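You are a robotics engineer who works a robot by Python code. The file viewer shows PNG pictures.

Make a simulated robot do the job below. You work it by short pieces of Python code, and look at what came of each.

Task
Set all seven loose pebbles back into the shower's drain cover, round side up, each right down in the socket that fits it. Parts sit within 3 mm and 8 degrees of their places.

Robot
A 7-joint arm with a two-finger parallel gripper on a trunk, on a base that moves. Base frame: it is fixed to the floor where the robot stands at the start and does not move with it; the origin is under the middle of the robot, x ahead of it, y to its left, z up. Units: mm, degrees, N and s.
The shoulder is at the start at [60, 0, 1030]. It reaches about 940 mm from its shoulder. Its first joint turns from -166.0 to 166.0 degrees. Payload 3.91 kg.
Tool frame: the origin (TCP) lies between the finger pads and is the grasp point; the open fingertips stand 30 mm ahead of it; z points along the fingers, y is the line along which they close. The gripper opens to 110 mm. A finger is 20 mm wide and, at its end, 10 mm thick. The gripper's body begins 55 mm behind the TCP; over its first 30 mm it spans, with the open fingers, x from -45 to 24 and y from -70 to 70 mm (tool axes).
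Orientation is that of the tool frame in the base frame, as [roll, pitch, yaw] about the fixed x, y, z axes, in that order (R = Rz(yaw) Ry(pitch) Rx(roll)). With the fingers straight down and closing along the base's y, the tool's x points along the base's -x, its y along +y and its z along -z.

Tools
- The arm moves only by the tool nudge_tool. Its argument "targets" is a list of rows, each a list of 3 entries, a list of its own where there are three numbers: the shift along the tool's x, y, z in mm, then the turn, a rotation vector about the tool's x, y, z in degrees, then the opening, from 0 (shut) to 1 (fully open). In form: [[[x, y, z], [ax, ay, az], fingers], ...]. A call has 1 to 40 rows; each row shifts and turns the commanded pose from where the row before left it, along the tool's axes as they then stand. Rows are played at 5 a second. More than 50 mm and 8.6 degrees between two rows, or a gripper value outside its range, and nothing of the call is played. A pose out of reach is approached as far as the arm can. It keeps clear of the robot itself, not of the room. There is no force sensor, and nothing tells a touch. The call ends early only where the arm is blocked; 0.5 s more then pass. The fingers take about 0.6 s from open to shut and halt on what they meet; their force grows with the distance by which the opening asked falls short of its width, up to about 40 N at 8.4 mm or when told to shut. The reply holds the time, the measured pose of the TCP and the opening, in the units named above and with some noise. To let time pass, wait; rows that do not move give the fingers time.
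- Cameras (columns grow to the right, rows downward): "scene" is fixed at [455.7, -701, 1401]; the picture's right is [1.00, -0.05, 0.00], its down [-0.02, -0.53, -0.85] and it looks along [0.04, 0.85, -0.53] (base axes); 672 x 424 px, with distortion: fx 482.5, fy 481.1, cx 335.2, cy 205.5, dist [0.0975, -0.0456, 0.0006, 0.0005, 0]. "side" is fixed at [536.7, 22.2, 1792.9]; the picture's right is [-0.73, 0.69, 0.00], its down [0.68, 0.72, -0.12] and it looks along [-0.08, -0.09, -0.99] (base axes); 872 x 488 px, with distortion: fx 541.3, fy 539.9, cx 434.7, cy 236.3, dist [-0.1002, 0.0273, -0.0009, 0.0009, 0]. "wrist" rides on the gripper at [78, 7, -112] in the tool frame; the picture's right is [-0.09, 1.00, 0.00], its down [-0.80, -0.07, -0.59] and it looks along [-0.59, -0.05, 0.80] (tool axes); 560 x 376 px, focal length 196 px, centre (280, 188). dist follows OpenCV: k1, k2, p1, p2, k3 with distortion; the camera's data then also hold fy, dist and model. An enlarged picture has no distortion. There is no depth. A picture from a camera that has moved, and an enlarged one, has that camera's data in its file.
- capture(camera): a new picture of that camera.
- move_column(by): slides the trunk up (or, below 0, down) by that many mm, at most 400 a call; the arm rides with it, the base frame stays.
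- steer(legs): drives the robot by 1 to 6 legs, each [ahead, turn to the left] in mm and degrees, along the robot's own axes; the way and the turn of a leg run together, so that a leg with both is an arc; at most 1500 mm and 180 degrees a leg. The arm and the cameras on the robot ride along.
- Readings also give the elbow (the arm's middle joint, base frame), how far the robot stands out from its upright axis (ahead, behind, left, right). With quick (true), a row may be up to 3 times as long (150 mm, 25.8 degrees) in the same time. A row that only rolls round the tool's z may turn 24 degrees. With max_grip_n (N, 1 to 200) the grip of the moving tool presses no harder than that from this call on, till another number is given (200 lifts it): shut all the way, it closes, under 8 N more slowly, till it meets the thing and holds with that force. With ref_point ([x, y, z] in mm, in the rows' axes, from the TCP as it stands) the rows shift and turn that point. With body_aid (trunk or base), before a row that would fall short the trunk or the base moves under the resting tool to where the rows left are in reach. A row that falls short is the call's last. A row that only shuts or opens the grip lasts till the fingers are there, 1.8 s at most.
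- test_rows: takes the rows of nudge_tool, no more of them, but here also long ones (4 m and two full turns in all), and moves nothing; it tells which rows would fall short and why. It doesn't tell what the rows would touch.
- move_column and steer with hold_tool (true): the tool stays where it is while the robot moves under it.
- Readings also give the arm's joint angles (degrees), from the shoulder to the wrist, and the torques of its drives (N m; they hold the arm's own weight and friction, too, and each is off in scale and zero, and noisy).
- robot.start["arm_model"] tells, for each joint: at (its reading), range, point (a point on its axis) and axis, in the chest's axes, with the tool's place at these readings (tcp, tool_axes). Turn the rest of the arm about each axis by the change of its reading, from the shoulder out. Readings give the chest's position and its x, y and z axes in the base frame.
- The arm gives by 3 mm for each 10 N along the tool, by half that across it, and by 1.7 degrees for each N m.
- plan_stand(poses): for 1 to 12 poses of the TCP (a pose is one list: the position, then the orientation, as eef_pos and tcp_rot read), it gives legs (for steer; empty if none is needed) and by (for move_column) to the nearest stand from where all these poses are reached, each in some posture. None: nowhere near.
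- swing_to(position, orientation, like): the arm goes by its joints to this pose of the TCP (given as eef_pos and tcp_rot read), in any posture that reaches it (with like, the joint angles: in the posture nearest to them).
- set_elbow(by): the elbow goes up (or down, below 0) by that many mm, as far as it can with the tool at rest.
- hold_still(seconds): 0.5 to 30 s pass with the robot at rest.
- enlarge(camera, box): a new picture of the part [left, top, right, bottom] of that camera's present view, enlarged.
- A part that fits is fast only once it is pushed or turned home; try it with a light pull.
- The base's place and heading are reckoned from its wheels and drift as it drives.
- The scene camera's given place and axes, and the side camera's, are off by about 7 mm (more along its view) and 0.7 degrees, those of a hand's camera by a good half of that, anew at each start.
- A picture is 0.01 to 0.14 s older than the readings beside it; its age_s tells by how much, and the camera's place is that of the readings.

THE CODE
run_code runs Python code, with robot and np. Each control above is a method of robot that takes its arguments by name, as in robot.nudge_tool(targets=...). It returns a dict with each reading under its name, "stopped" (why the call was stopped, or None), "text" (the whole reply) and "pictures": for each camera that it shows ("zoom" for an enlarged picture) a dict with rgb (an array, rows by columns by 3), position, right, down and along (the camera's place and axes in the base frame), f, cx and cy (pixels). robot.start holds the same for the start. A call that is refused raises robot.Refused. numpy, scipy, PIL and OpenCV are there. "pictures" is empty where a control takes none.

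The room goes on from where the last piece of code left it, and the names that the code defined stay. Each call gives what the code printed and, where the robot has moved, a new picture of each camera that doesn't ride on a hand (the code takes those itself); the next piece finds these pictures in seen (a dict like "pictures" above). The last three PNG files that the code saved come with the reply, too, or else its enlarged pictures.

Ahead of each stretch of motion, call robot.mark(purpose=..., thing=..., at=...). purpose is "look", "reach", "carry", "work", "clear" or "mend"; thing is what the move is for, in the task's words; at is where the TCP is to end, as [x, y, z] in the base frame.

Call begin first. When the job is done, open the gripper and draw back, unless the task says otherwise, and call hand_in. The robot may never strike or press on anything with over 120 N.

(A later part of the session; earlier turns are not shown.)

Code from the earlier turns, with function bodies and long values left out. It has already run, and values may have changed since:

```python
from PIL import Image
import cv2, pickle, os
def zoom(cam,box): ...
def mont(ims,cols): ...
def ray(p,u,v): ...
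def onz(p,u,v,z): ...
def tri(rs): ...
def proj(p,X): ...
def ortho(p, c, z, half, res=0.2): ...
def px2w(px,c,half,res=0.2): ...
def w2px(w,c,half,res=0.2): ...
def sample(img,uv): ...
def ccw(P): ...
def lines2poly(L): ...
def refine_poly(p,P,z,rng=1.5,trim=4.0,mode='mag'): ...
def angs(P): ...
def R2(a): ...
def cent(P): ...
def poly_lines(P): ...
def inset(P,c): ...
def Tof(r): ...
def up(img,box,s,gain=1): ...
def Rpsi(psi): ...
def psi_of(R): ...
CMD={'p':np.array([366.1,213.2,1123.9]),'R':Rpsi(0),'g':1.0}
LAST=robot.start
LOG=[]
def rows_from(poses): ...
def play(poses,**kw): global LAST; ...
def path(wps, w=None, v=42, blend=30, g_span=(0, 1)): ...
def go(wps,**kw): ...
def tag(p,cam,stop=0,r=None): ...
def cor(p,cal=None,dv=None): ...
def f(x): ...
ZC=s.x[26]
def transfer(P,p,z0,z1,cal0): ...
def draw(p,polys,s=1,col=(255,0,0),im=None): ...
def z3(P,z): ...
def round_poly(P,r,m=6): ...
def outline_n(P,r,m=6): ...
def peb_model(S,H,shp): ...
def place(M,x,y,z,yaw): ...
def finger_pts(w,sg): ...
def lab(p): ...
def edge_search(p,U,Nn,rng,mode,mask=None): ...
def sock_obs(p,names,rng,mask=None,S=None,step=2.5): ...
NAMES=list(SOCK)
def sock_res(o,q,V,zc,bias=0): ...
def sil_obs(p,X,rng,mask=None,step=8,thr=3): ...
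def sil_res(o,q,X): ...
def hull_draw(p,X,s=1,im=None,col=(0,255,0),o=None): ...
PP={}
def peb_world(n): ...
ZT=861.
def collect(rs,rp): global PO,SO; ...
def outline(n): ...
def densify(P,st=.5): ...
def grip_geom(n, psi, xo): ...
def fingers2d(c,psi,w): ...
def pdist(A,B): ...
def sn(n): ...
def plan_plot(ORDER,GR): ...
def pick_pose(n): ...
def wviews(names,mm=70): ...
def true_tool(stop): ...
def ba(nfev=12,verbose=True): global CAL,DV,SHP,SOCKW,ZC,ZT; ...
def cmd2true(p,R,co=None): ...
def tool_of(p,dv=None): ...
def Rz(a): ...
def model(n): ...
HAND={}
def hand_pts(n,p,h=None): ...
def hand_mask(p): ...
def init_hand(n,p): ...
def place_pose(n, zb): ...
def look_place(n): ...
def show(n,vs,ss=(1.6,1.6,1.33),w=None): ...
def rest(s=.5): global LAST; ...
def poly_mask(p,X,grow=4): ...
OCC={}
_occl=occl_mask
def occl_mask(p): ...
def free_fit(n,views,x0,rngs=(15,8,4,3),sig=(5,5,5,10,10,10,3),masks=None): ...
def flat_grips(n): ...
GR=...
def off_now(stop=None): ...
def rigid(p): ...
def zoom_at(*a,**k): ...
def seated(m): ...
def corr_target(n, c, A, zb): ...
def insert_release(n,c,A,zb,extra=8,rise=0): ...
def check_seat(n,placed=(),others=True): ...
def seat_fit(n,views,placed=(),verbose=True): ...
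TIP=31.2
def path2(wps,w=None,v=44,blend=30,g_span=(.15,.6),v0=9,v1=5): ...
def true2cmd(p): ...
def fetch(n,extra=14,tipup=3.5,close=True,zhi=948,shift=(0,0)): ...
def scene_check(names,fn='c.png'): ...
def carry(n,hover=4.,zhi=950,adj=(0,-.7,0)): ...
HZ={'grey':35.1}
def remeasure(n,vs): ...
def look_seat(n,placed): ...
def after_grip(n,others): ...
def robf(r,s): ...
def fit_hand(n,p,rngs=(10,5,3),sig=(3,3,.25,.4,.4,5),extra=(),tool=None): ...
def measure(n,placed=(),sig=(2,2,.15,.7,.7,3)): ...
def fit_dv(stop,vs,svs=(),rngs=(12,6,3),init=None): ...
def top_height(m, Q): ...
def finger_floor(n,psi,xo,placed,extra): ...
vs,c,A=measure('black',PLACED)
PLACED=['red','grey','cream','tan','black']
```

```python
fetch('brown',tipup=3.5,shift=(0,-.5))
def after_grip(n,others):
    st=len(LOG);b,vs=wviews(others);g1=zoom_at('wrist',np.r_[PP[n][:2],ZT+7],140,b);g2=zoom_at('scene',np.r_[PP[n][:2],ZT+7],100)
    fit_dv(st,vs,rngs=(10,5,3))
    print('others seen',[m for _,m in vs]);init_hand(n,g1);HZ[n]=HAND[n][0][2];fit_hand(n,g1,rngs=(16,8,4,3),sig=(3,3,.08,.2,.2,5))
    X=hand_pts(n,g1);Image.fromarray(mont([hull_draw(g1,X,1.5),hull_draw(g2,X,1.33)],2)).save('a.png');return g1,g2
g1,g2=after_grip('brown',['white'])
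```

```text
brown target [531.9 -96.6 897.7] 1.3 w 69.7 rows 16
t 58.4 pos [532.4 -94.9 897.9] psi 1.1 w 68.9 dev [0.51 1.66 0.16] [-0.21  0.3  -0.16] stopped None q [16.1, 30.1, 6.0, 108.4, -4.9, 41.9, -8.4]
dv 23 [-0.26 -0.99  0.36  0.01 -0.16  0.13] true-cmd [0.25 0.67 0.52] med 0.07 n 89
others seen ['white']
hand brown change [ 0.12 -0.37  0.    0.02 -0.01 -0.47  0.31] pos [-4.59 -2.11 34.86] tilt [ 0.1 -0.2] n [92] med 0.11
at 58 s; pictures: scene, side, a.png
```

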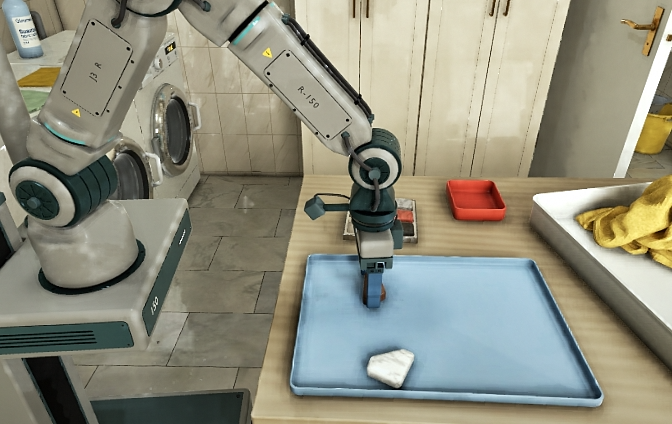

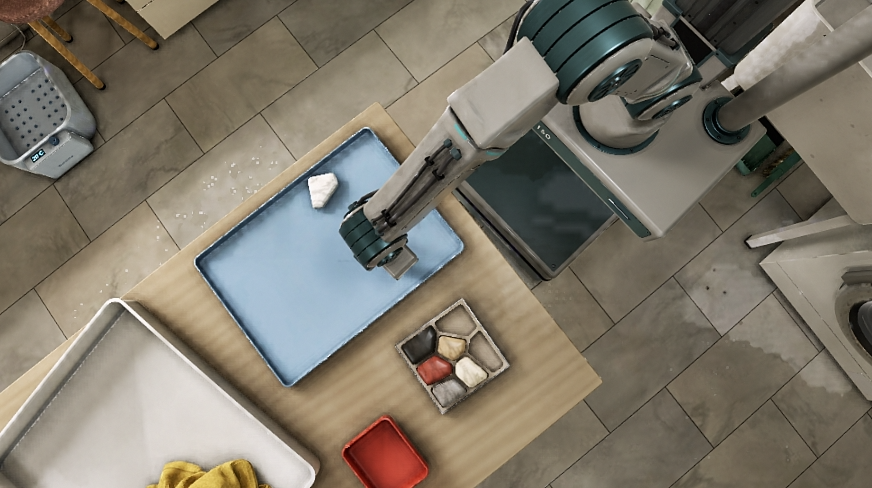

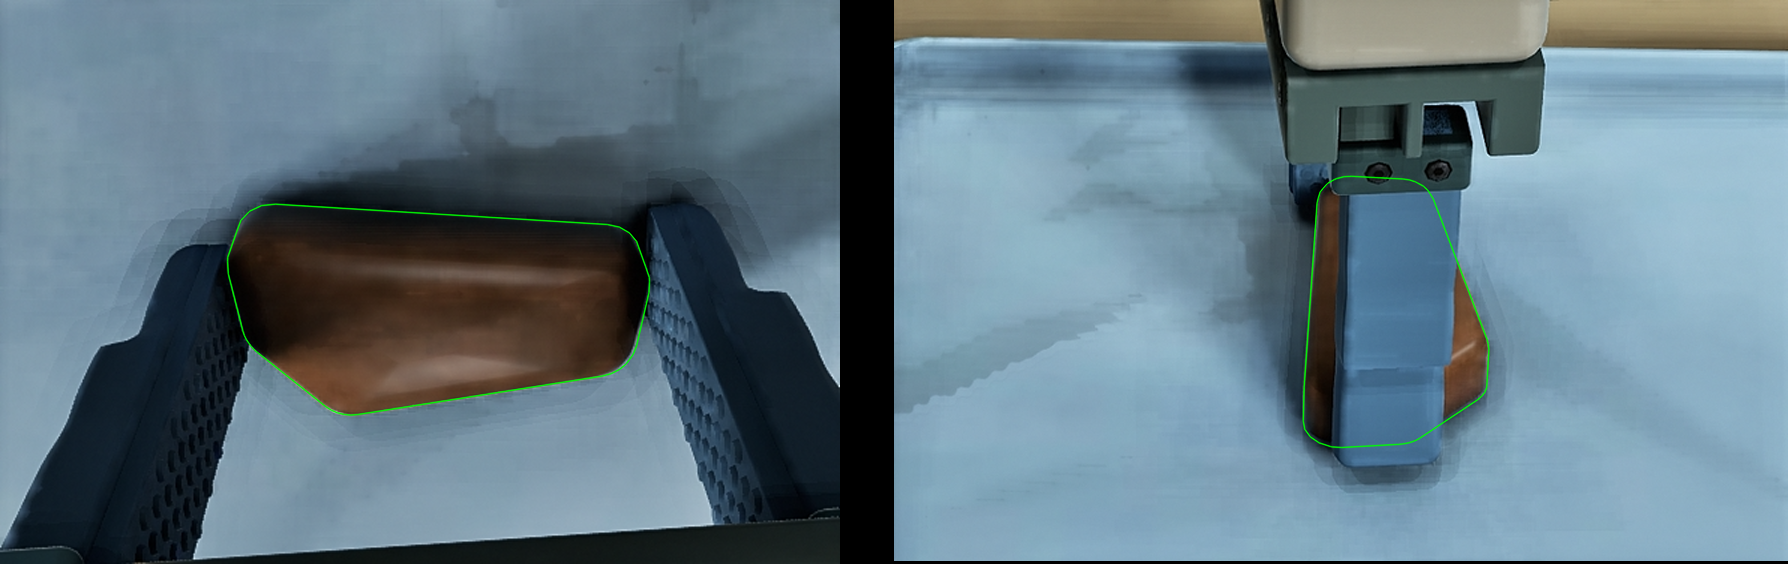

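```python
carry('brown',adj=(.3,-.9,0),hover=4.5)
vs,c,A=measure('brown',PLACED)
```

```text
to [527.6 144.5 913.2] 1.0 11
t 60.9 pos [528.5 144.9 912.3] psi 1.2 w 68.9 dev [ 0.85  0.43 -0.88] [0.2  0.1  0.18] stopped None q [-9.5, 29.7, 9.6, 106.2, -6.5, 44.7, 21.3]
dv 24 [ 0.56 -0.06  1.26 -0.15 -0.08 -0.11] true-cmd [1.41 0.37 0.38] med 0.13 n 69
hand brown change [-0.04 -0.22  0.    0.14 -0.19  0.06  0.63] pos [-4.63 -2.33 34.86] tilt [ 0.28 -0.07] n [171] med 0.07
hand brown change [ 0.26  0.04 -0.41  0.13 -0.05  0.1   0.36] pos [-4.38 -2.29 34.45] tilt [0.34 0.06] n [171, 42] med 0.08
pebble vs socket: xy [ 1.83 -0.96] above rim 5.3 yaw -0.01 tilt [-0.32  0.03]
at 61 s; pictures: scene, side, b.png
```

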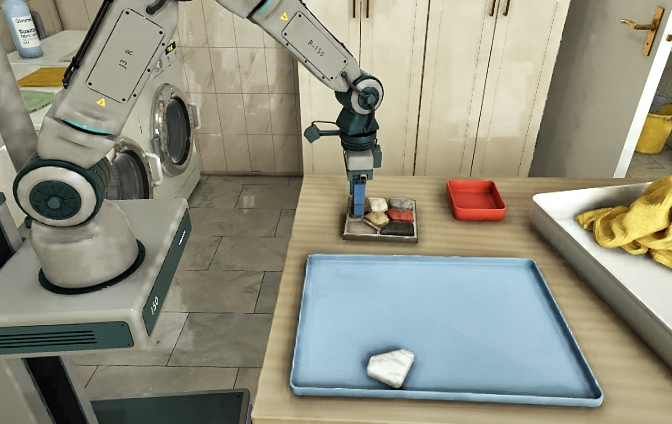

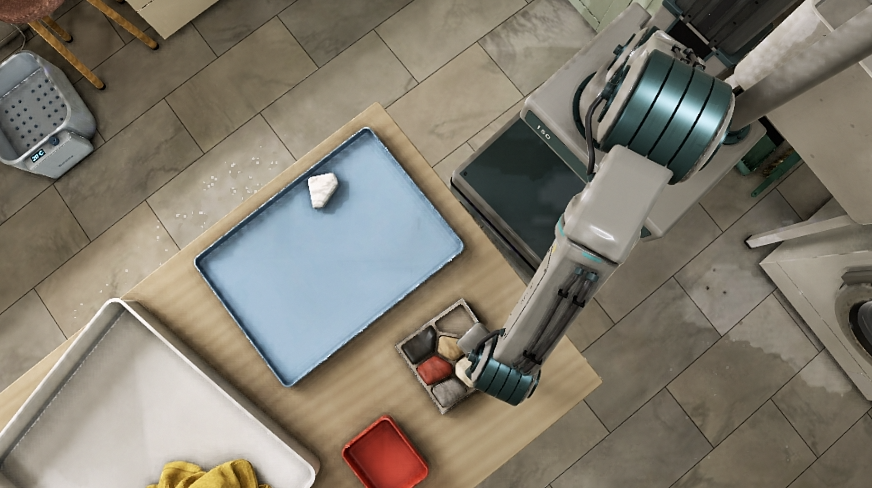

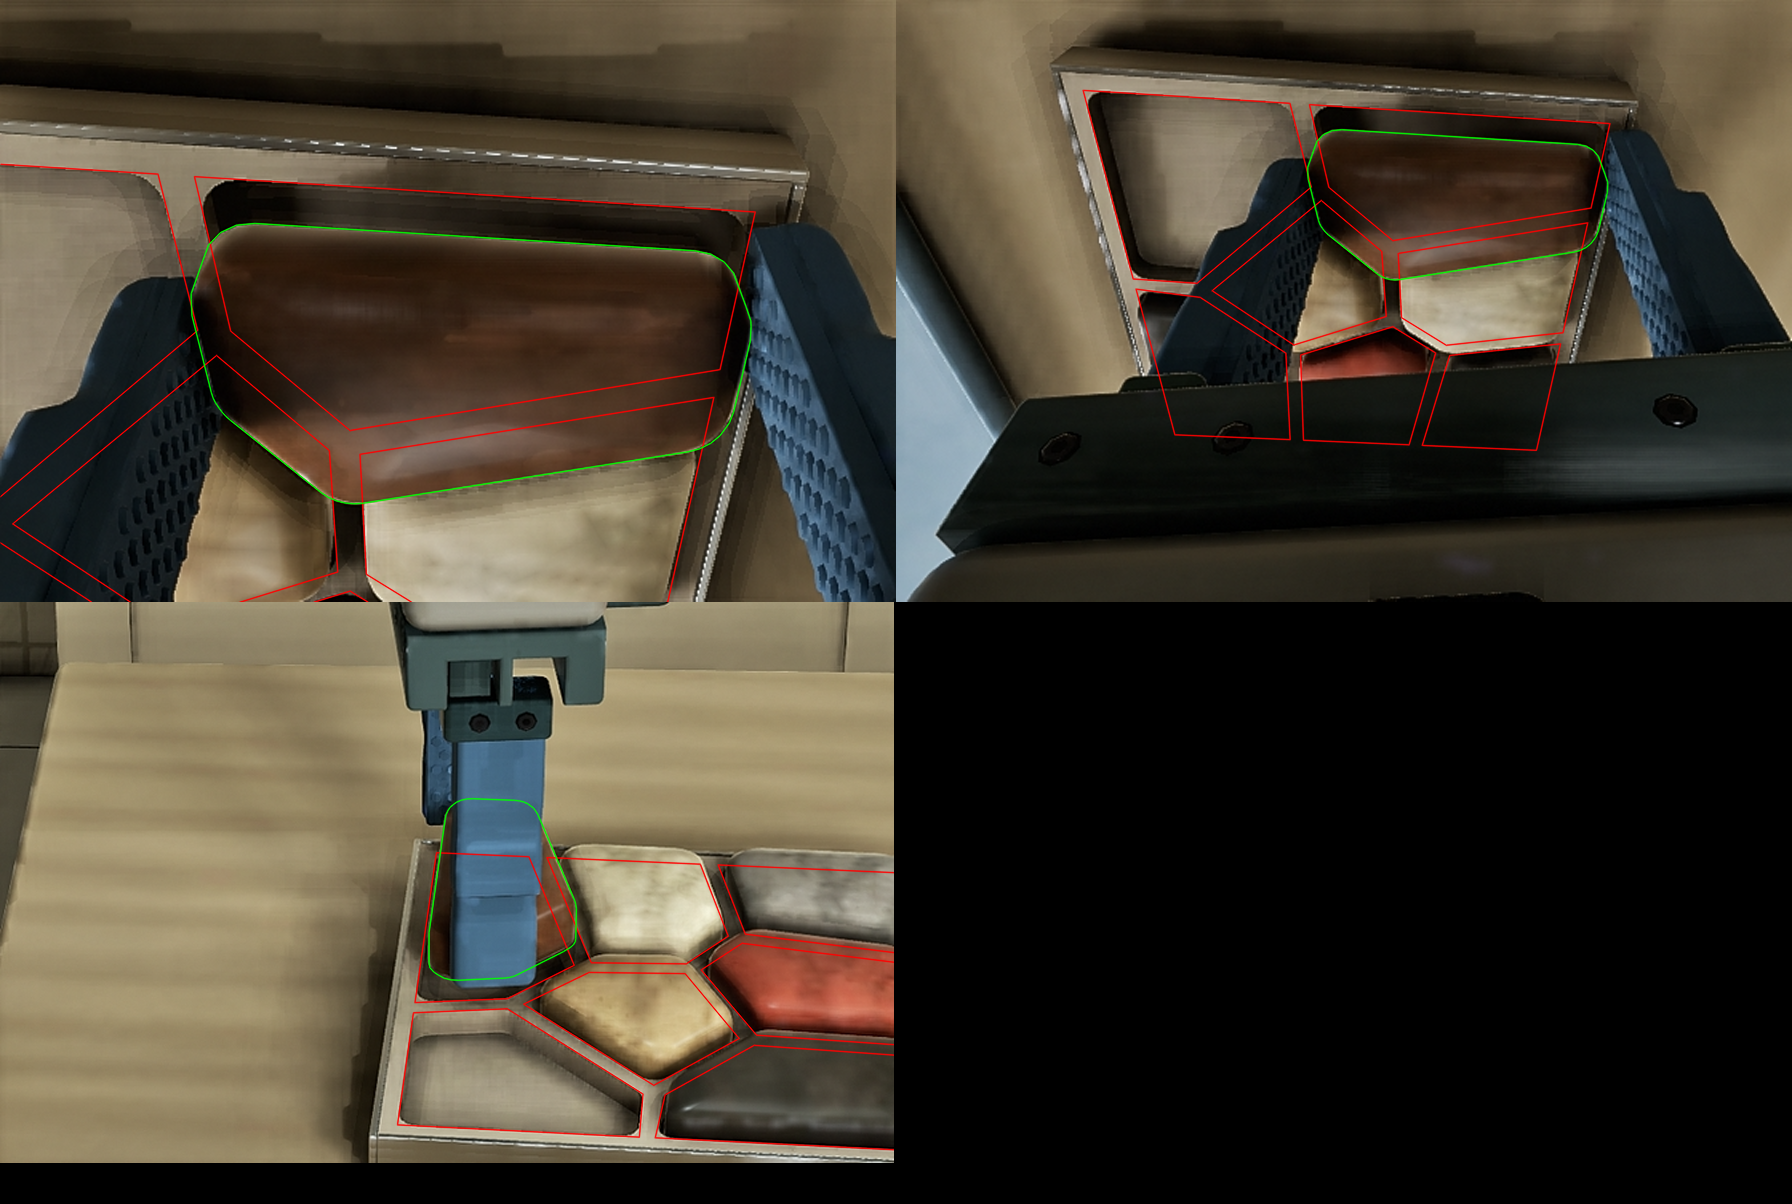

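```python
insert_release('brown',c,A,ZC+.8-(HAND['brown'][0][2]-TIP),extra=7)
vs=look_seat('brown',PLACED)
PLACED=['red','grey','cream','tan','black','brown']
```

```text
t 62.4 pos [527.8 145.7 905.1] psi 1.2 w 77.9 dev [ 1.98  0.27 -0.33] [0.1  0.2  0.17] stopped None q [-9.8, 30.2, 9.5, 106.9, -6.6, 43.6, 21.7]
dv 25 [-1.46  0.06  0.56 -0.13 -0.1  -0.02] true-cmd [0.52 0.33 0.23] med 0.01 n 45
brown offset from seat [ 0.22 -0.31 -0.15 -0.55  0.17 -0.01] n [115, 33]
at 62 s; pictures: scene, side, b.png
```

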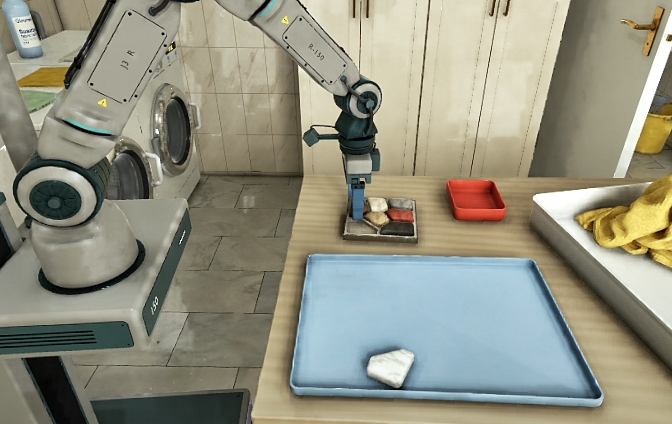

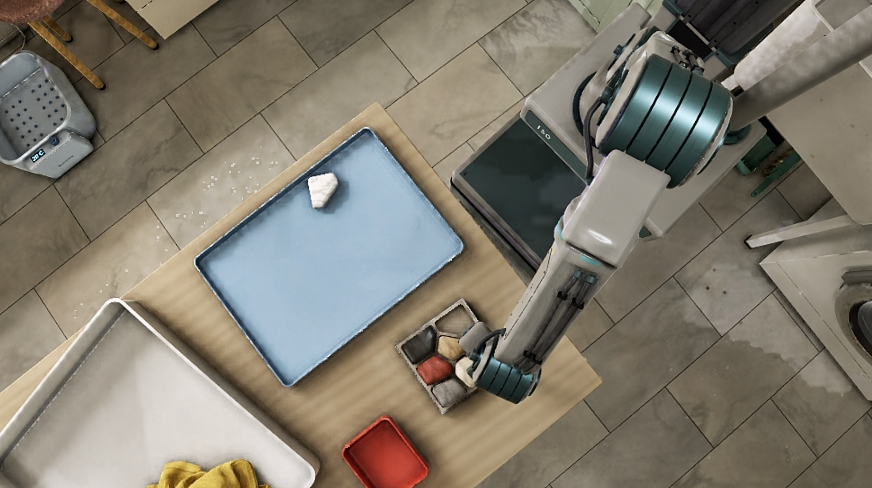

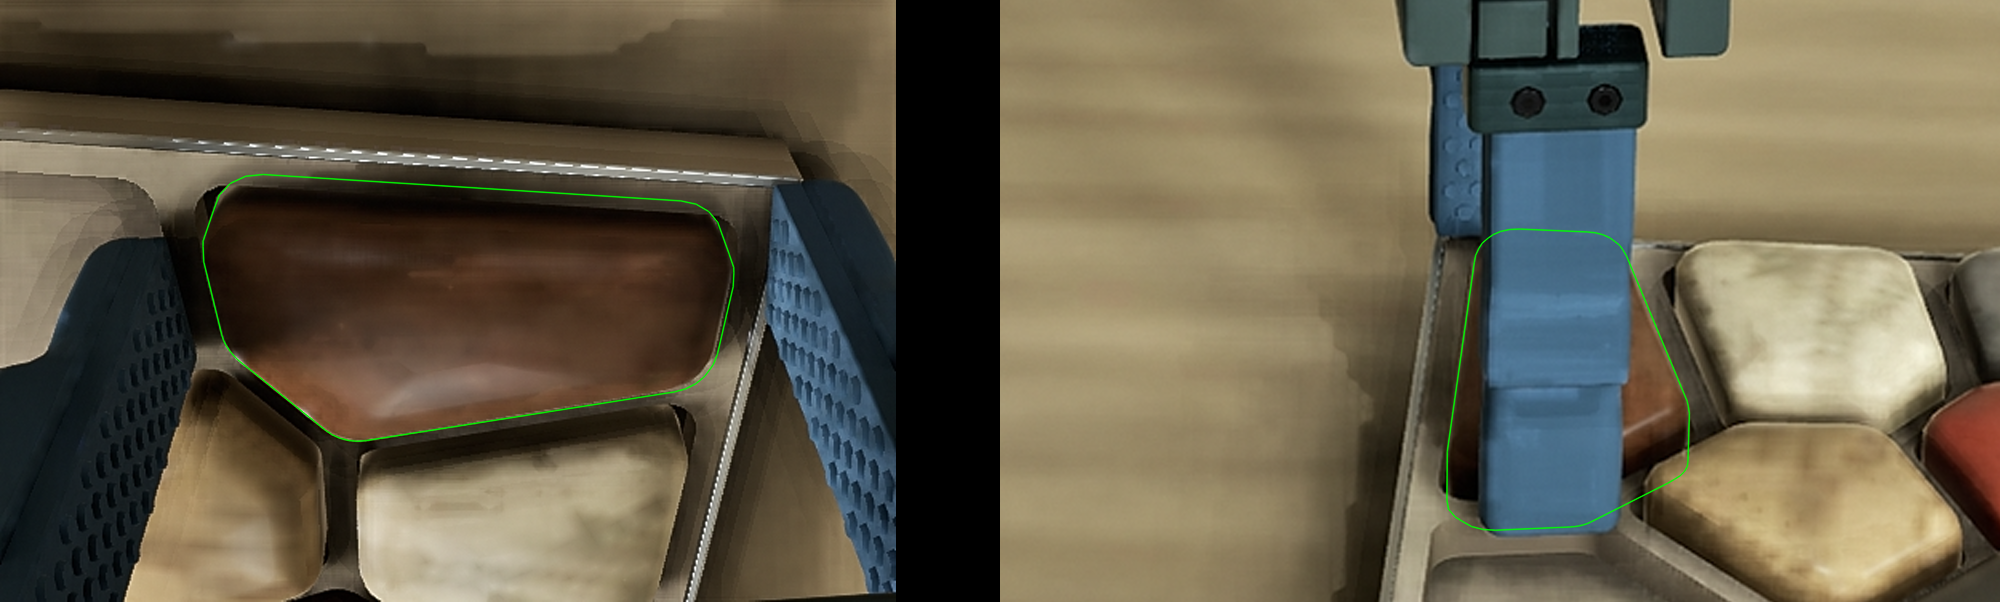

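```python
GR['white']=(-8.1,-3)
fetch('white',tipup=4.9,extra=12,shift=(0,-.3))
g1,g2=after_grip('white',[])
fit_hand('white',g1,sig=(2,2,.1,.2,.2,3),rngs=(5,3));
```

```text
white target [ 540.  -254.8  898.9] 59.1 w 50.5 rows 16
t 66.7 pos [ 541.1 -253.4  898.4] psi 58.8 w 49.7 dev [ 1.07  1.35 -0.49] [ 0.1   0.17 -0.3 ] stopped None q [39.5, 38.1, 16.4, 95.1, -13.4, 49.0, -76.4]
dv 26 [-1.   -0.58  1.11 -0.1  -0.08  0.18] true-cmd [0.07 0.77 0.62] med 0.0 n 6
others seen []
hand white change [ 0.18 -0.11 -0.   -0.02  0.03 -0.18  1.33] pos [-2.64 -4.17 36.08] tilt [-0.03  0.09] n [137] med 0.09
hand white change [ 0.01  0.01 -0.01 -0.02  0.03 -0.01  1.33] pos [-2.63 -4.16 36.08] tilt [-0.06  0.07] n [137] med 0.1
at 67 s; pictures: scene, side, a.png
```

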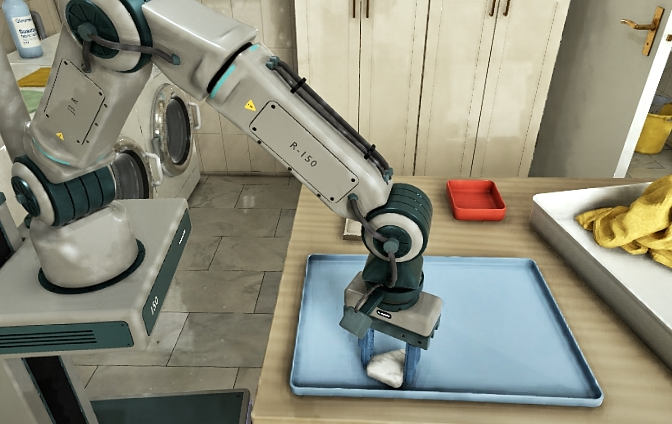

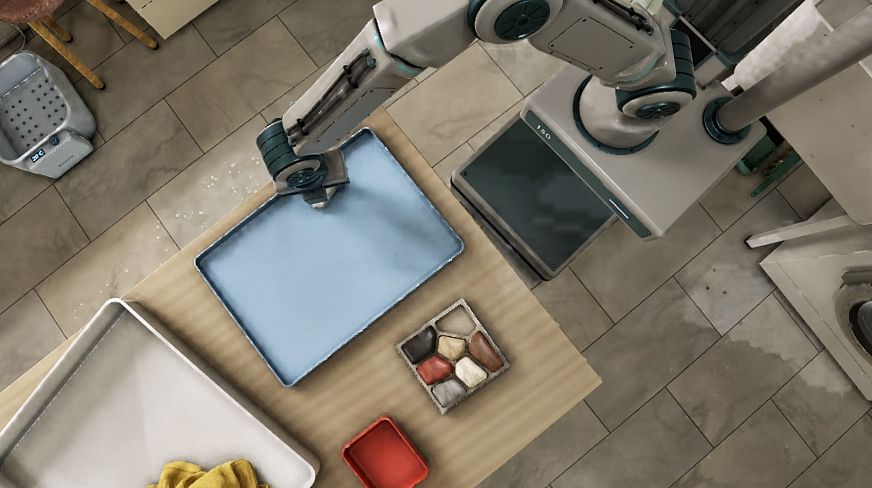

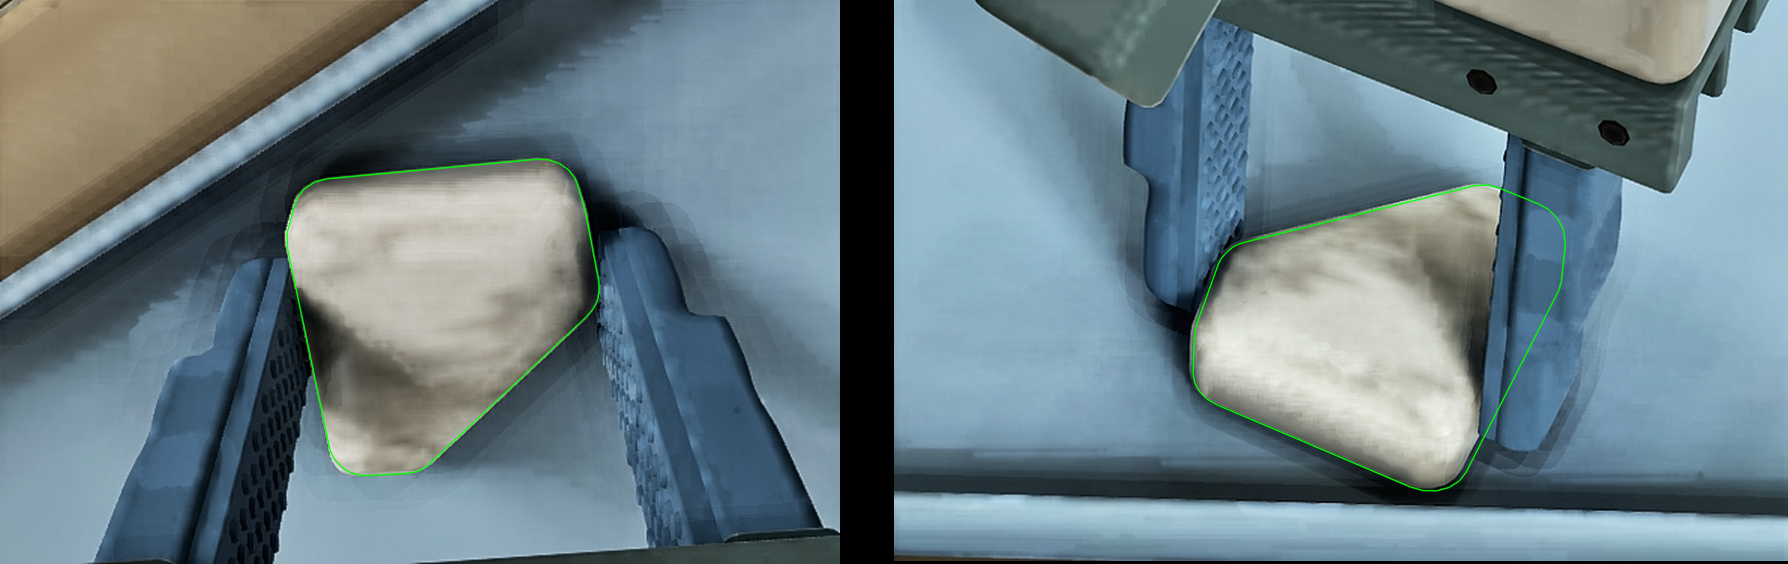

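```python
carry('white',adj=(-.5,-.5,0),hover=7.0)
vs,c,A=measure('white',PLACED)
```

```text
to [528.8  78.4 916.8] -8.3 13
t 69.8 pos [528.8  79.  916.4] psi -8.3 w 49.7 dev [-0.02  0.56 -0.39] [-0.07  0.21 -0.  ] stopped None q [-4.0, 27.5, 6.7, 109.1, -4.6, 43.9, 21.6]
dv 27 [ 0.64  0.11  0.61 -0.01 -0.12  0.02] true-cmd [0.62 0.67 0.22] med 0.09 n 21
hand white change [ 0.03  0.03 -0.03 -0.14  0.15 -0.09  1.55] pos [-2.6  -4.13 36.05] tilt [-0.21 -0.07] n [173] med 0.1
hand white change [ 0.69  0.08 -1.18 -0.02 -0.07 -0.04  0.64] pos [-1.91 -4.05 34.86] tilt [-0.14 -0.09] n [174, 69] med 0.17
pebble vs socket: xy [-0.32  0.  ] above rim 8.36 yaw 0.16 tilt [0.12 0.05]
at 70 s; pictures: scene, side, b.png
```

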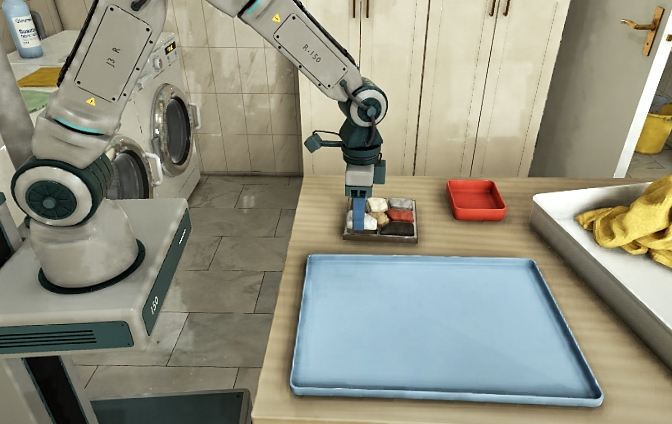

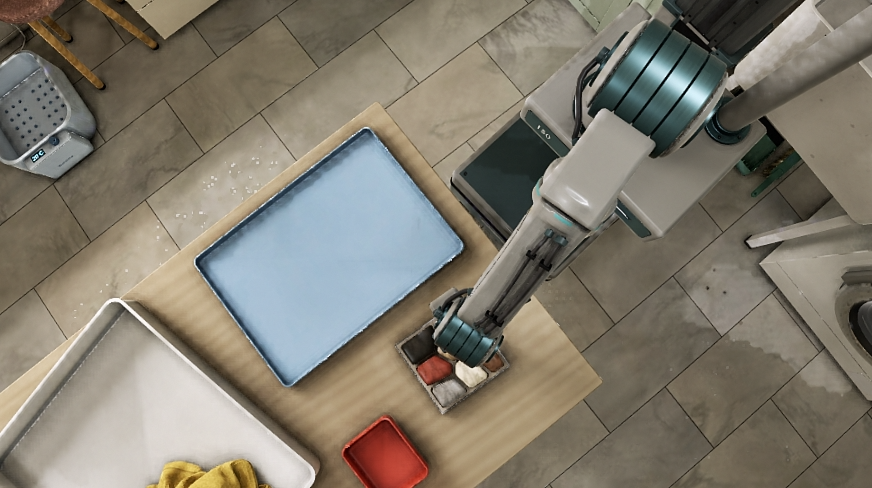

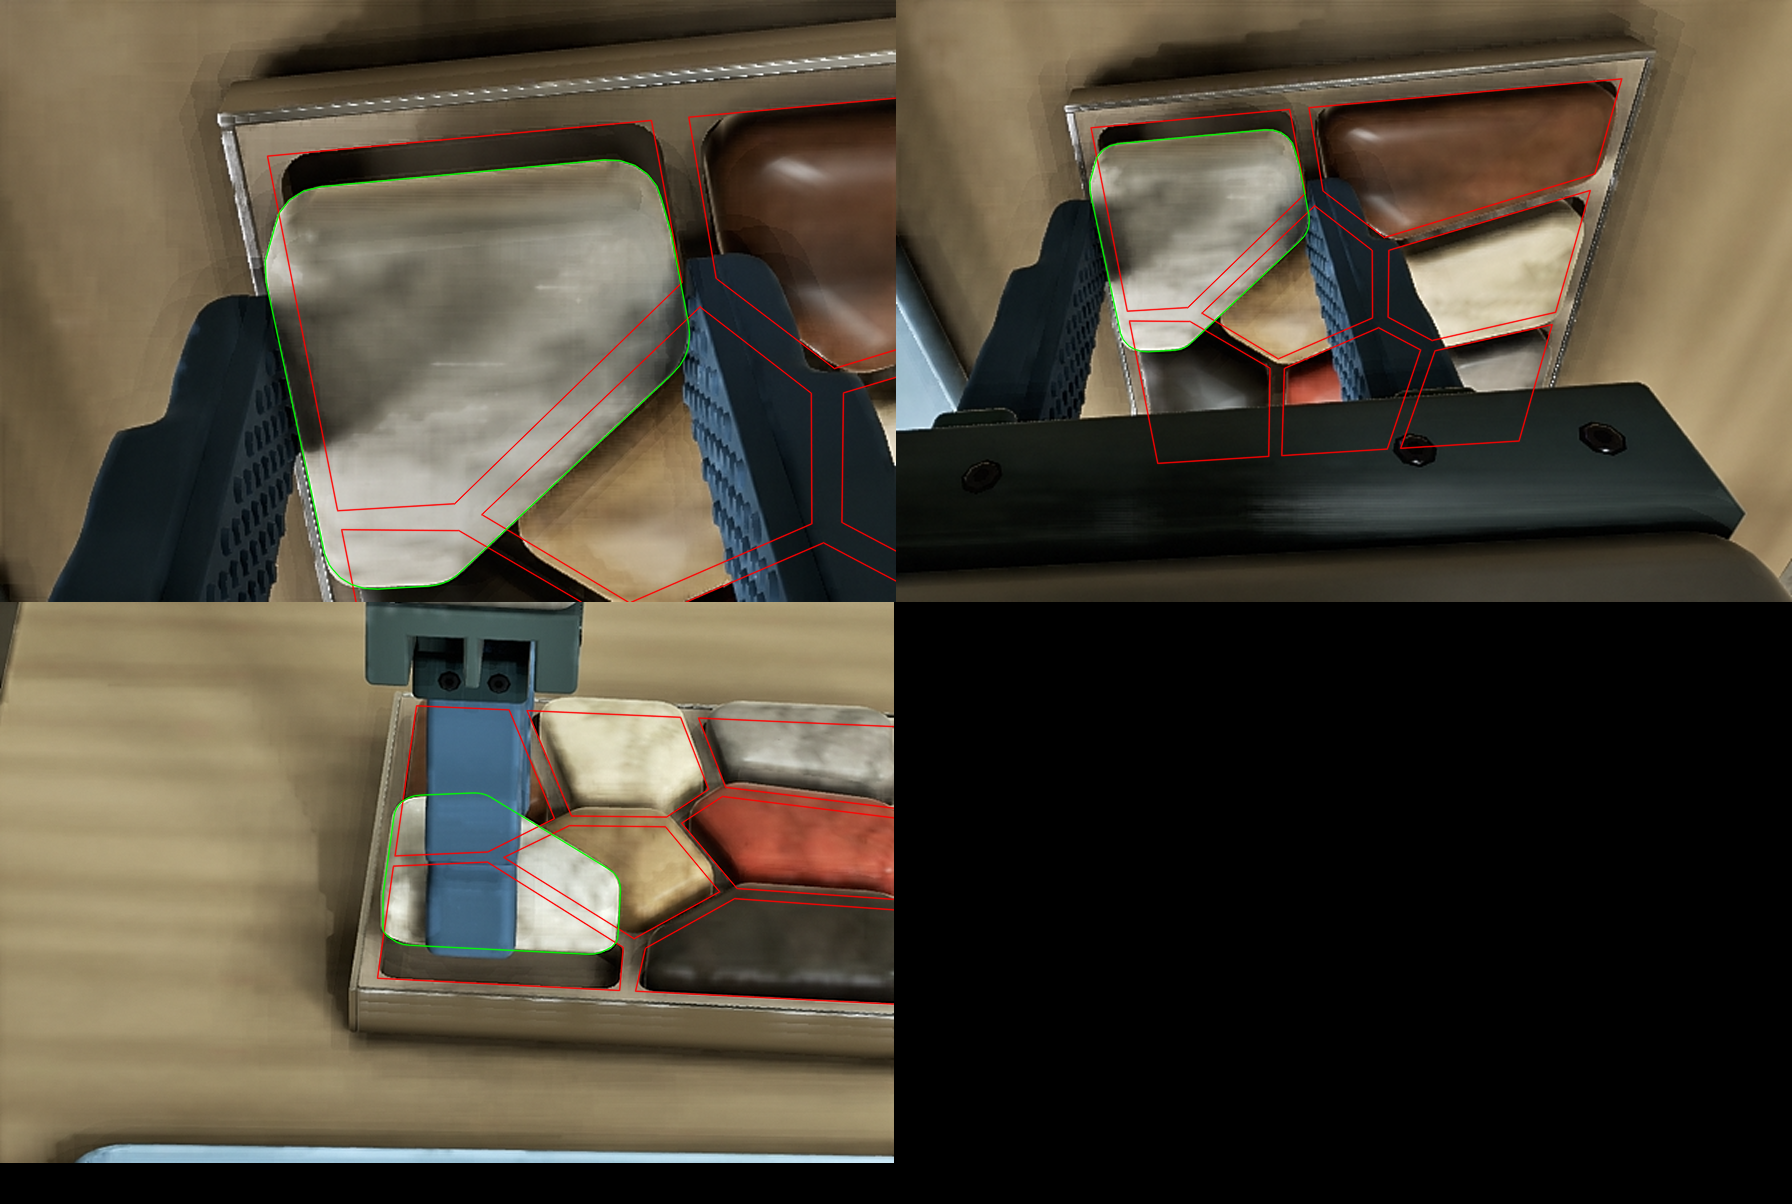

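```python
t,ps2=corr_target('white',c,A,c[2]-4.4);p=CMD['p']
play([((p+t)/2,Rpsi(ps2),0.),(t,Rpsi(ps2),0.),(t,Rpsi(ps2),0.)])
_so=sock_obs
def sock_obs(p,names,rng,mask=None,S=None,step=1.2):return _so(p,names,rng,mask,S,step)
def occl_mask(p):
    m=_occl(p)
    for X in OCC.get(p['stop'],[]):
        X=X.copy()
        if X[:,2].min()<ZC-3:X[:,2]=np.maximum(X[:,2],ZC)
        m|=poly_mask(p,X,0)
    return m
vs,c,A=measure('white',PLACED)
```

```text
t 70.6 pos [530.   77.6 912.6] psi -8.2 w 49.7 dev [ 0.85 -0.85  0.21] [-0.06  0.31  0.26] stopped None q [-4.1, 27.9, 6.7, 109.2, -4.6, 43.4, 21.6]
dv 28 [-0.24  0.97 -0.02 -0.07 -0.16 -0.02] true-cmd [0.61 0.13 0.19] med 0.21 n 79
hand white change [-0.04 -0.03 -0.   -0.05 -0.01  0.06  0.69] pos [-1.96 -4.08 34.86] tilt [-0.13 -0.14] n [171] med 0.09
hand white change [ 0.42  0.05 -0.77  0.02 -0.1  -0.05  0.12] pos [-1.54 -4.03 34.09] tilt [-0.04 -0.12] n [172, 67] med 0.15
pebble vs socket: xy [-0.4  -0.47] above rim 4.7 yaw 0.1 tilt [0.07 0.03]
at 71 s; pictures: scene, side, b.png
```

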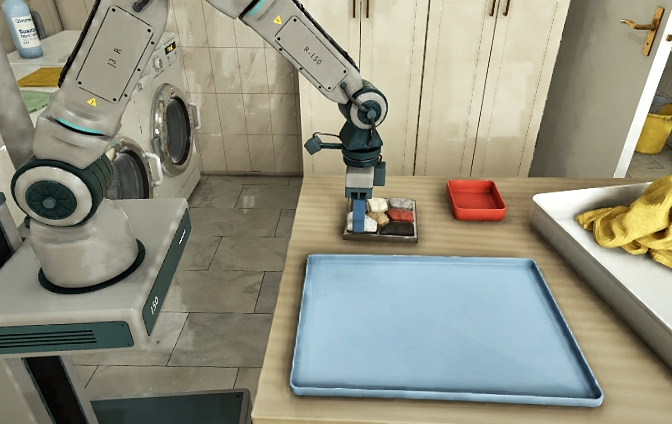

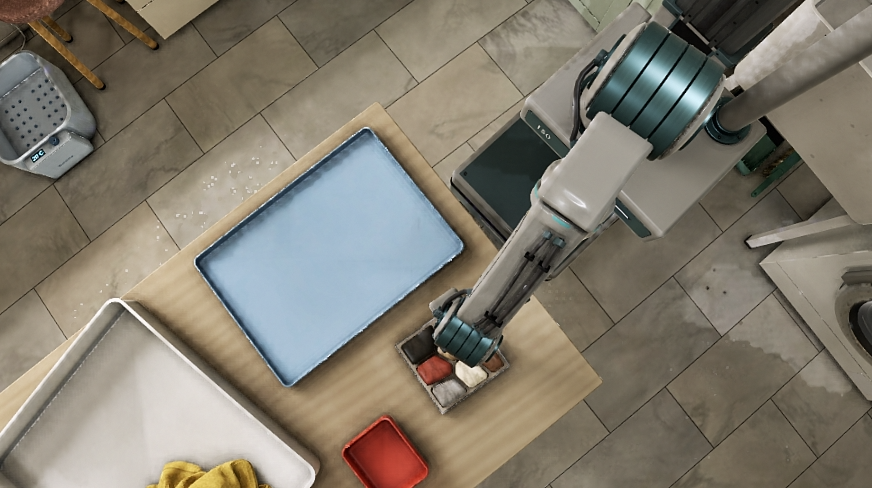

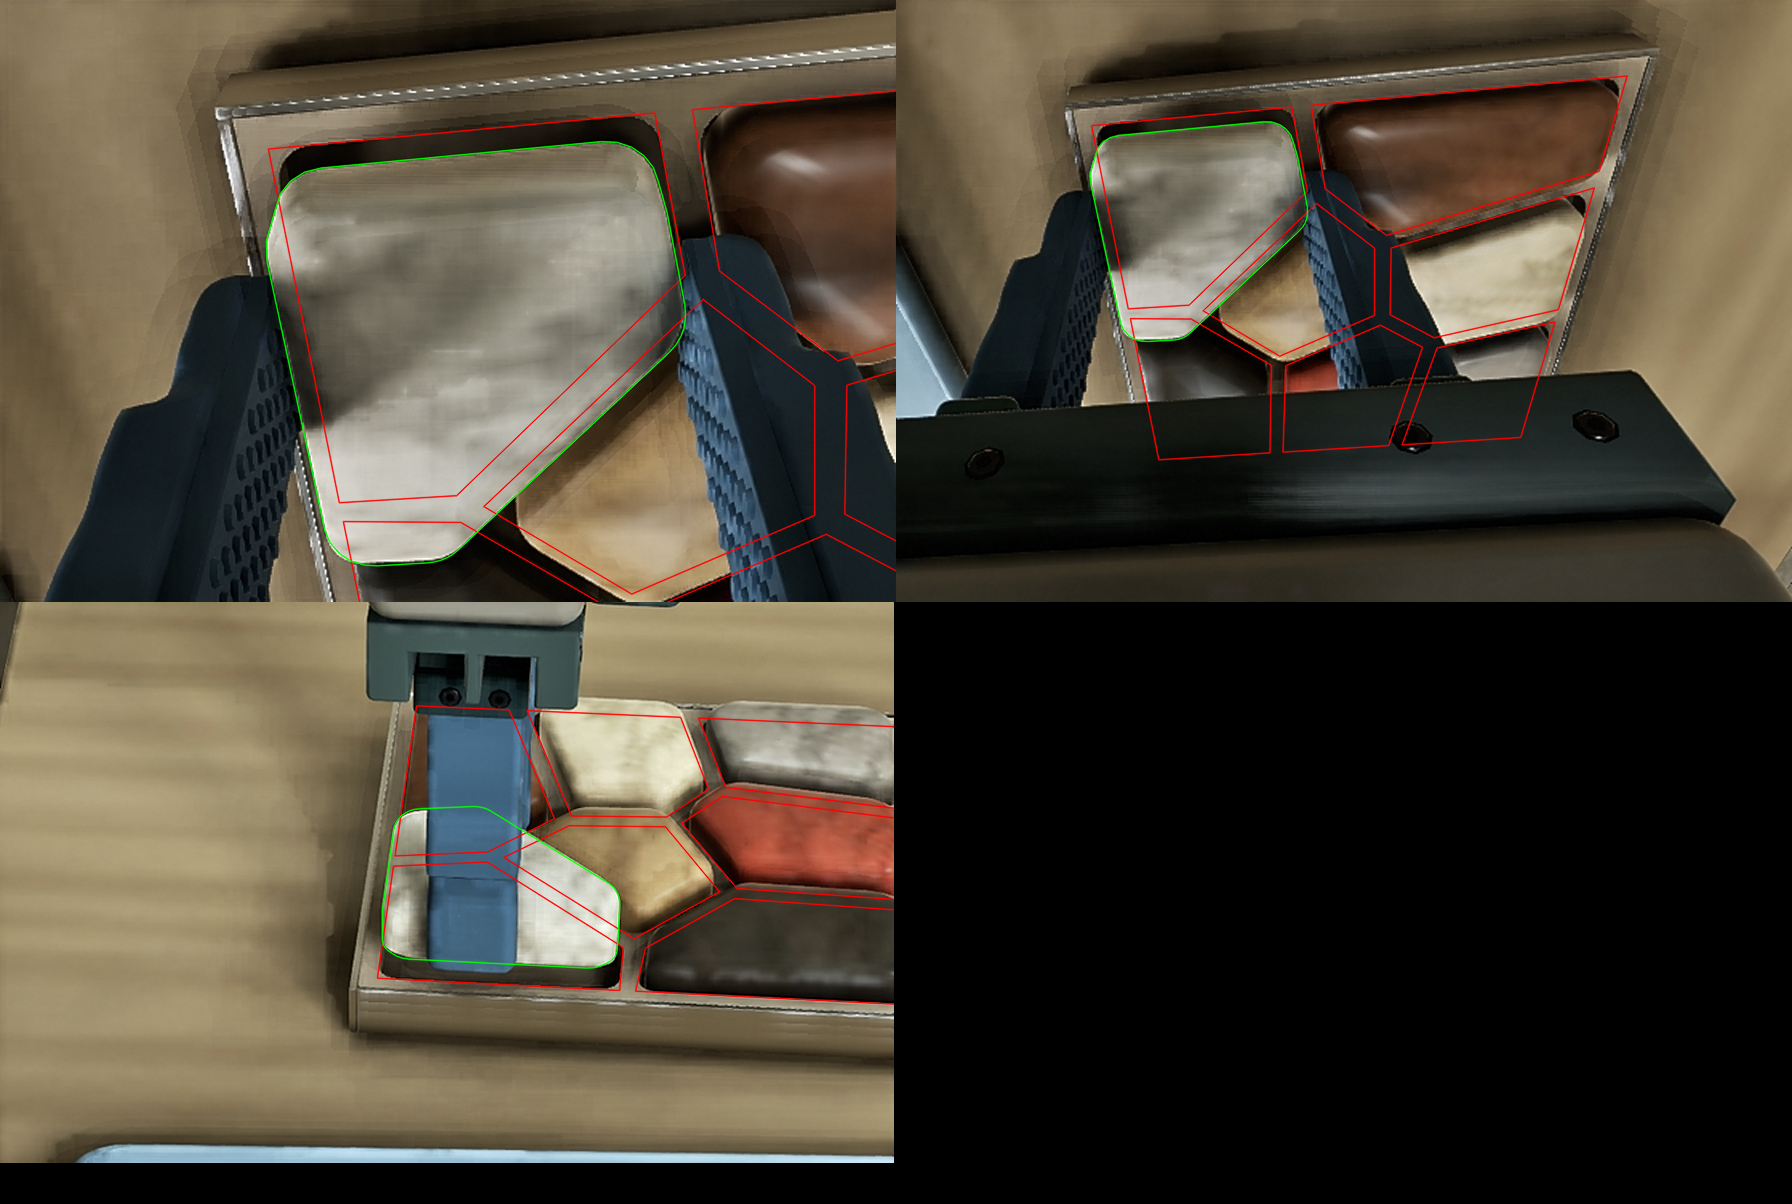

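```python
t=CMD['p']+[.1,.4,0];R=CMD['R'];g=(LAST['width']+6.5)/110
play([(t,R,0.),(t,R,0.),(t,R,g),(t,R,g)])
vs=look_seat('white',PLACED)
```

```text
t 71.7 pos [530.   79.3 913.3] psi -8.6 w 56.0 dev [0.75 0.45 0.91] [-0.15  0.33 -0.14] stopped None q [-4.4, 28.0, 6.6, 109.1, -4.6, 43.4, 22.2]
dv 29 [-0.09 -0.48 -0.81  0.04 -0.17  0.04] true-cmd [ 0.65 -0.02  0.09] med 0.13 n 43
white offset from seat [-0.12 -0.1  -0.33  2.78 -2.93 -0.2 ] n [121, 45]
at 72 s; pictures: scene, side, b.png
```

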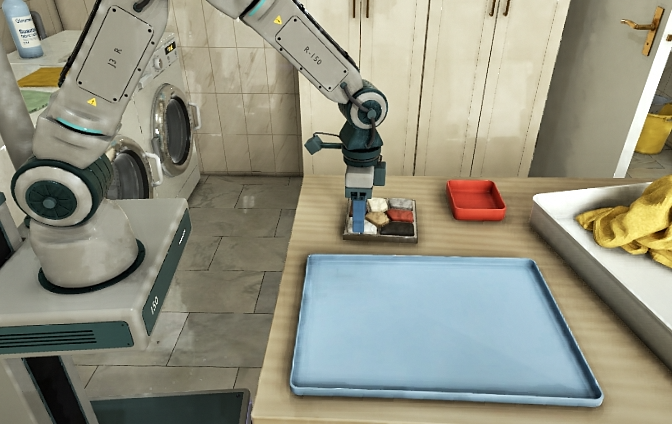

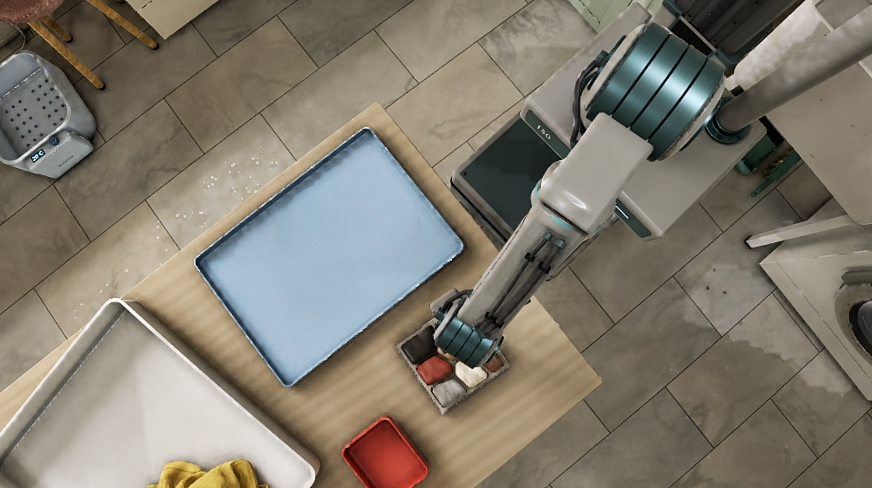

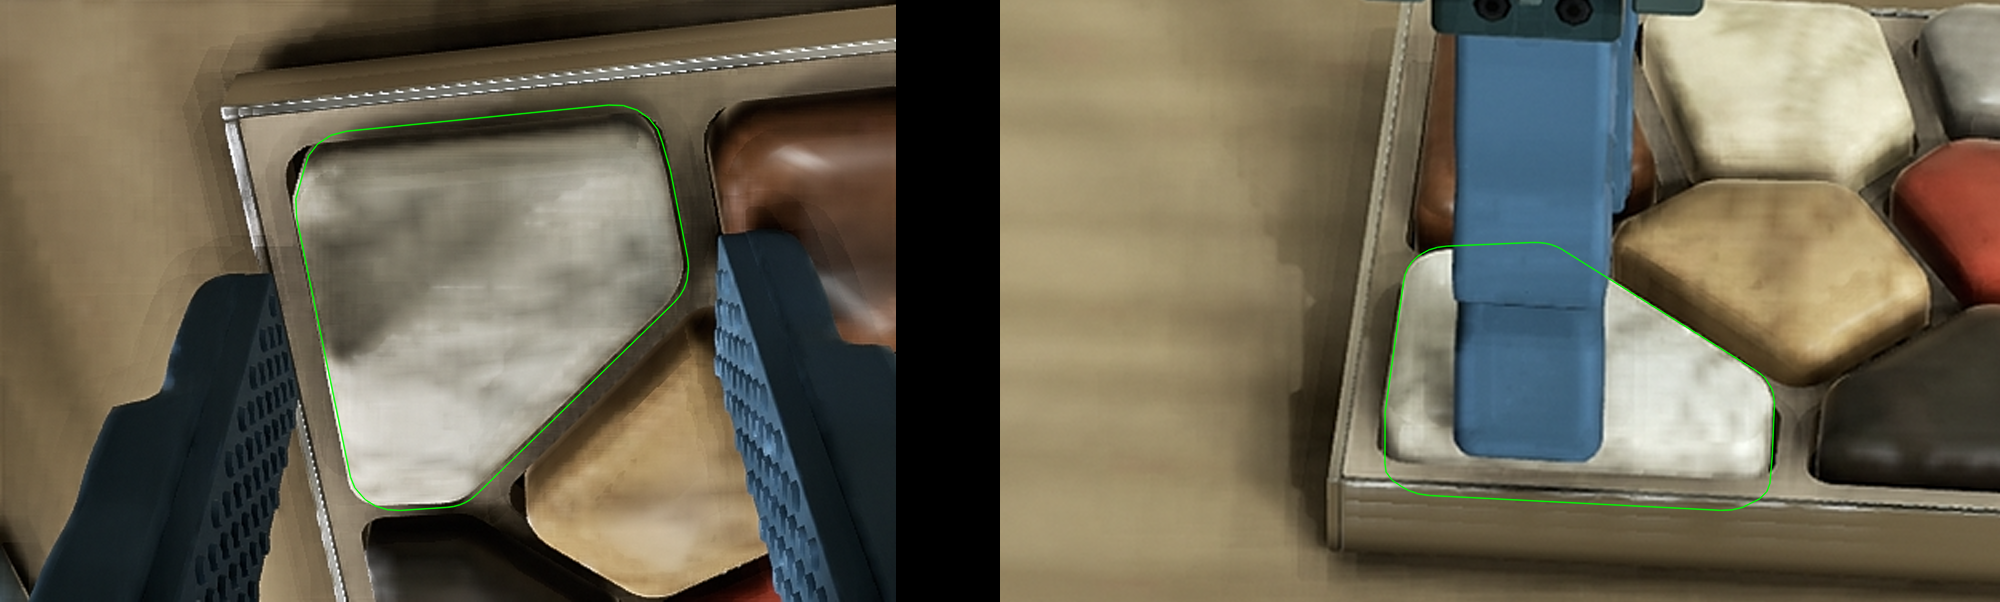

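```python
PLACED=NAMES
p=CMD['p'];ps=psi_of(CMD['R'])
robot.mark(purpose='clear',thing='drain cover',at=[460,90,1040])
play(path2([(p[0],p[1],960,ps),(460,90,1040,ps)],w=110,g_span=(.25,.9)))
v=scene_check(NAMES)
sv=zoom_at('side',[575,111,ZC+5],330);wv=zoom_at('wrist',[575,111,ZC+5],250)
im1=sv['rgb'].copy();im1=cv2.resize(im1,None,fx=1.3,fy=1.3,interpolation=cv2.INTER_CUBIC)
Image.fromarray(mont([im1[:,200:950],cv2.resize(wv['rgb'],None,fx=1.7,fy=1.7,interpolation=cv2.INTER_CUBIC)],2)).save('a.png')
```

```text
t 73.6 pos [ 459.4   90.3 1040.8] psi -8.6 w 109.7 dev [-0.6  0.3  0.8] [-0.05  0.31 -0.14] stopped None q [-5.2, 8.6, 8.3, 113.6, -1.5, 58.1, 22.9]
at 74 s; pictures: scene, side, c.png, a.png
```

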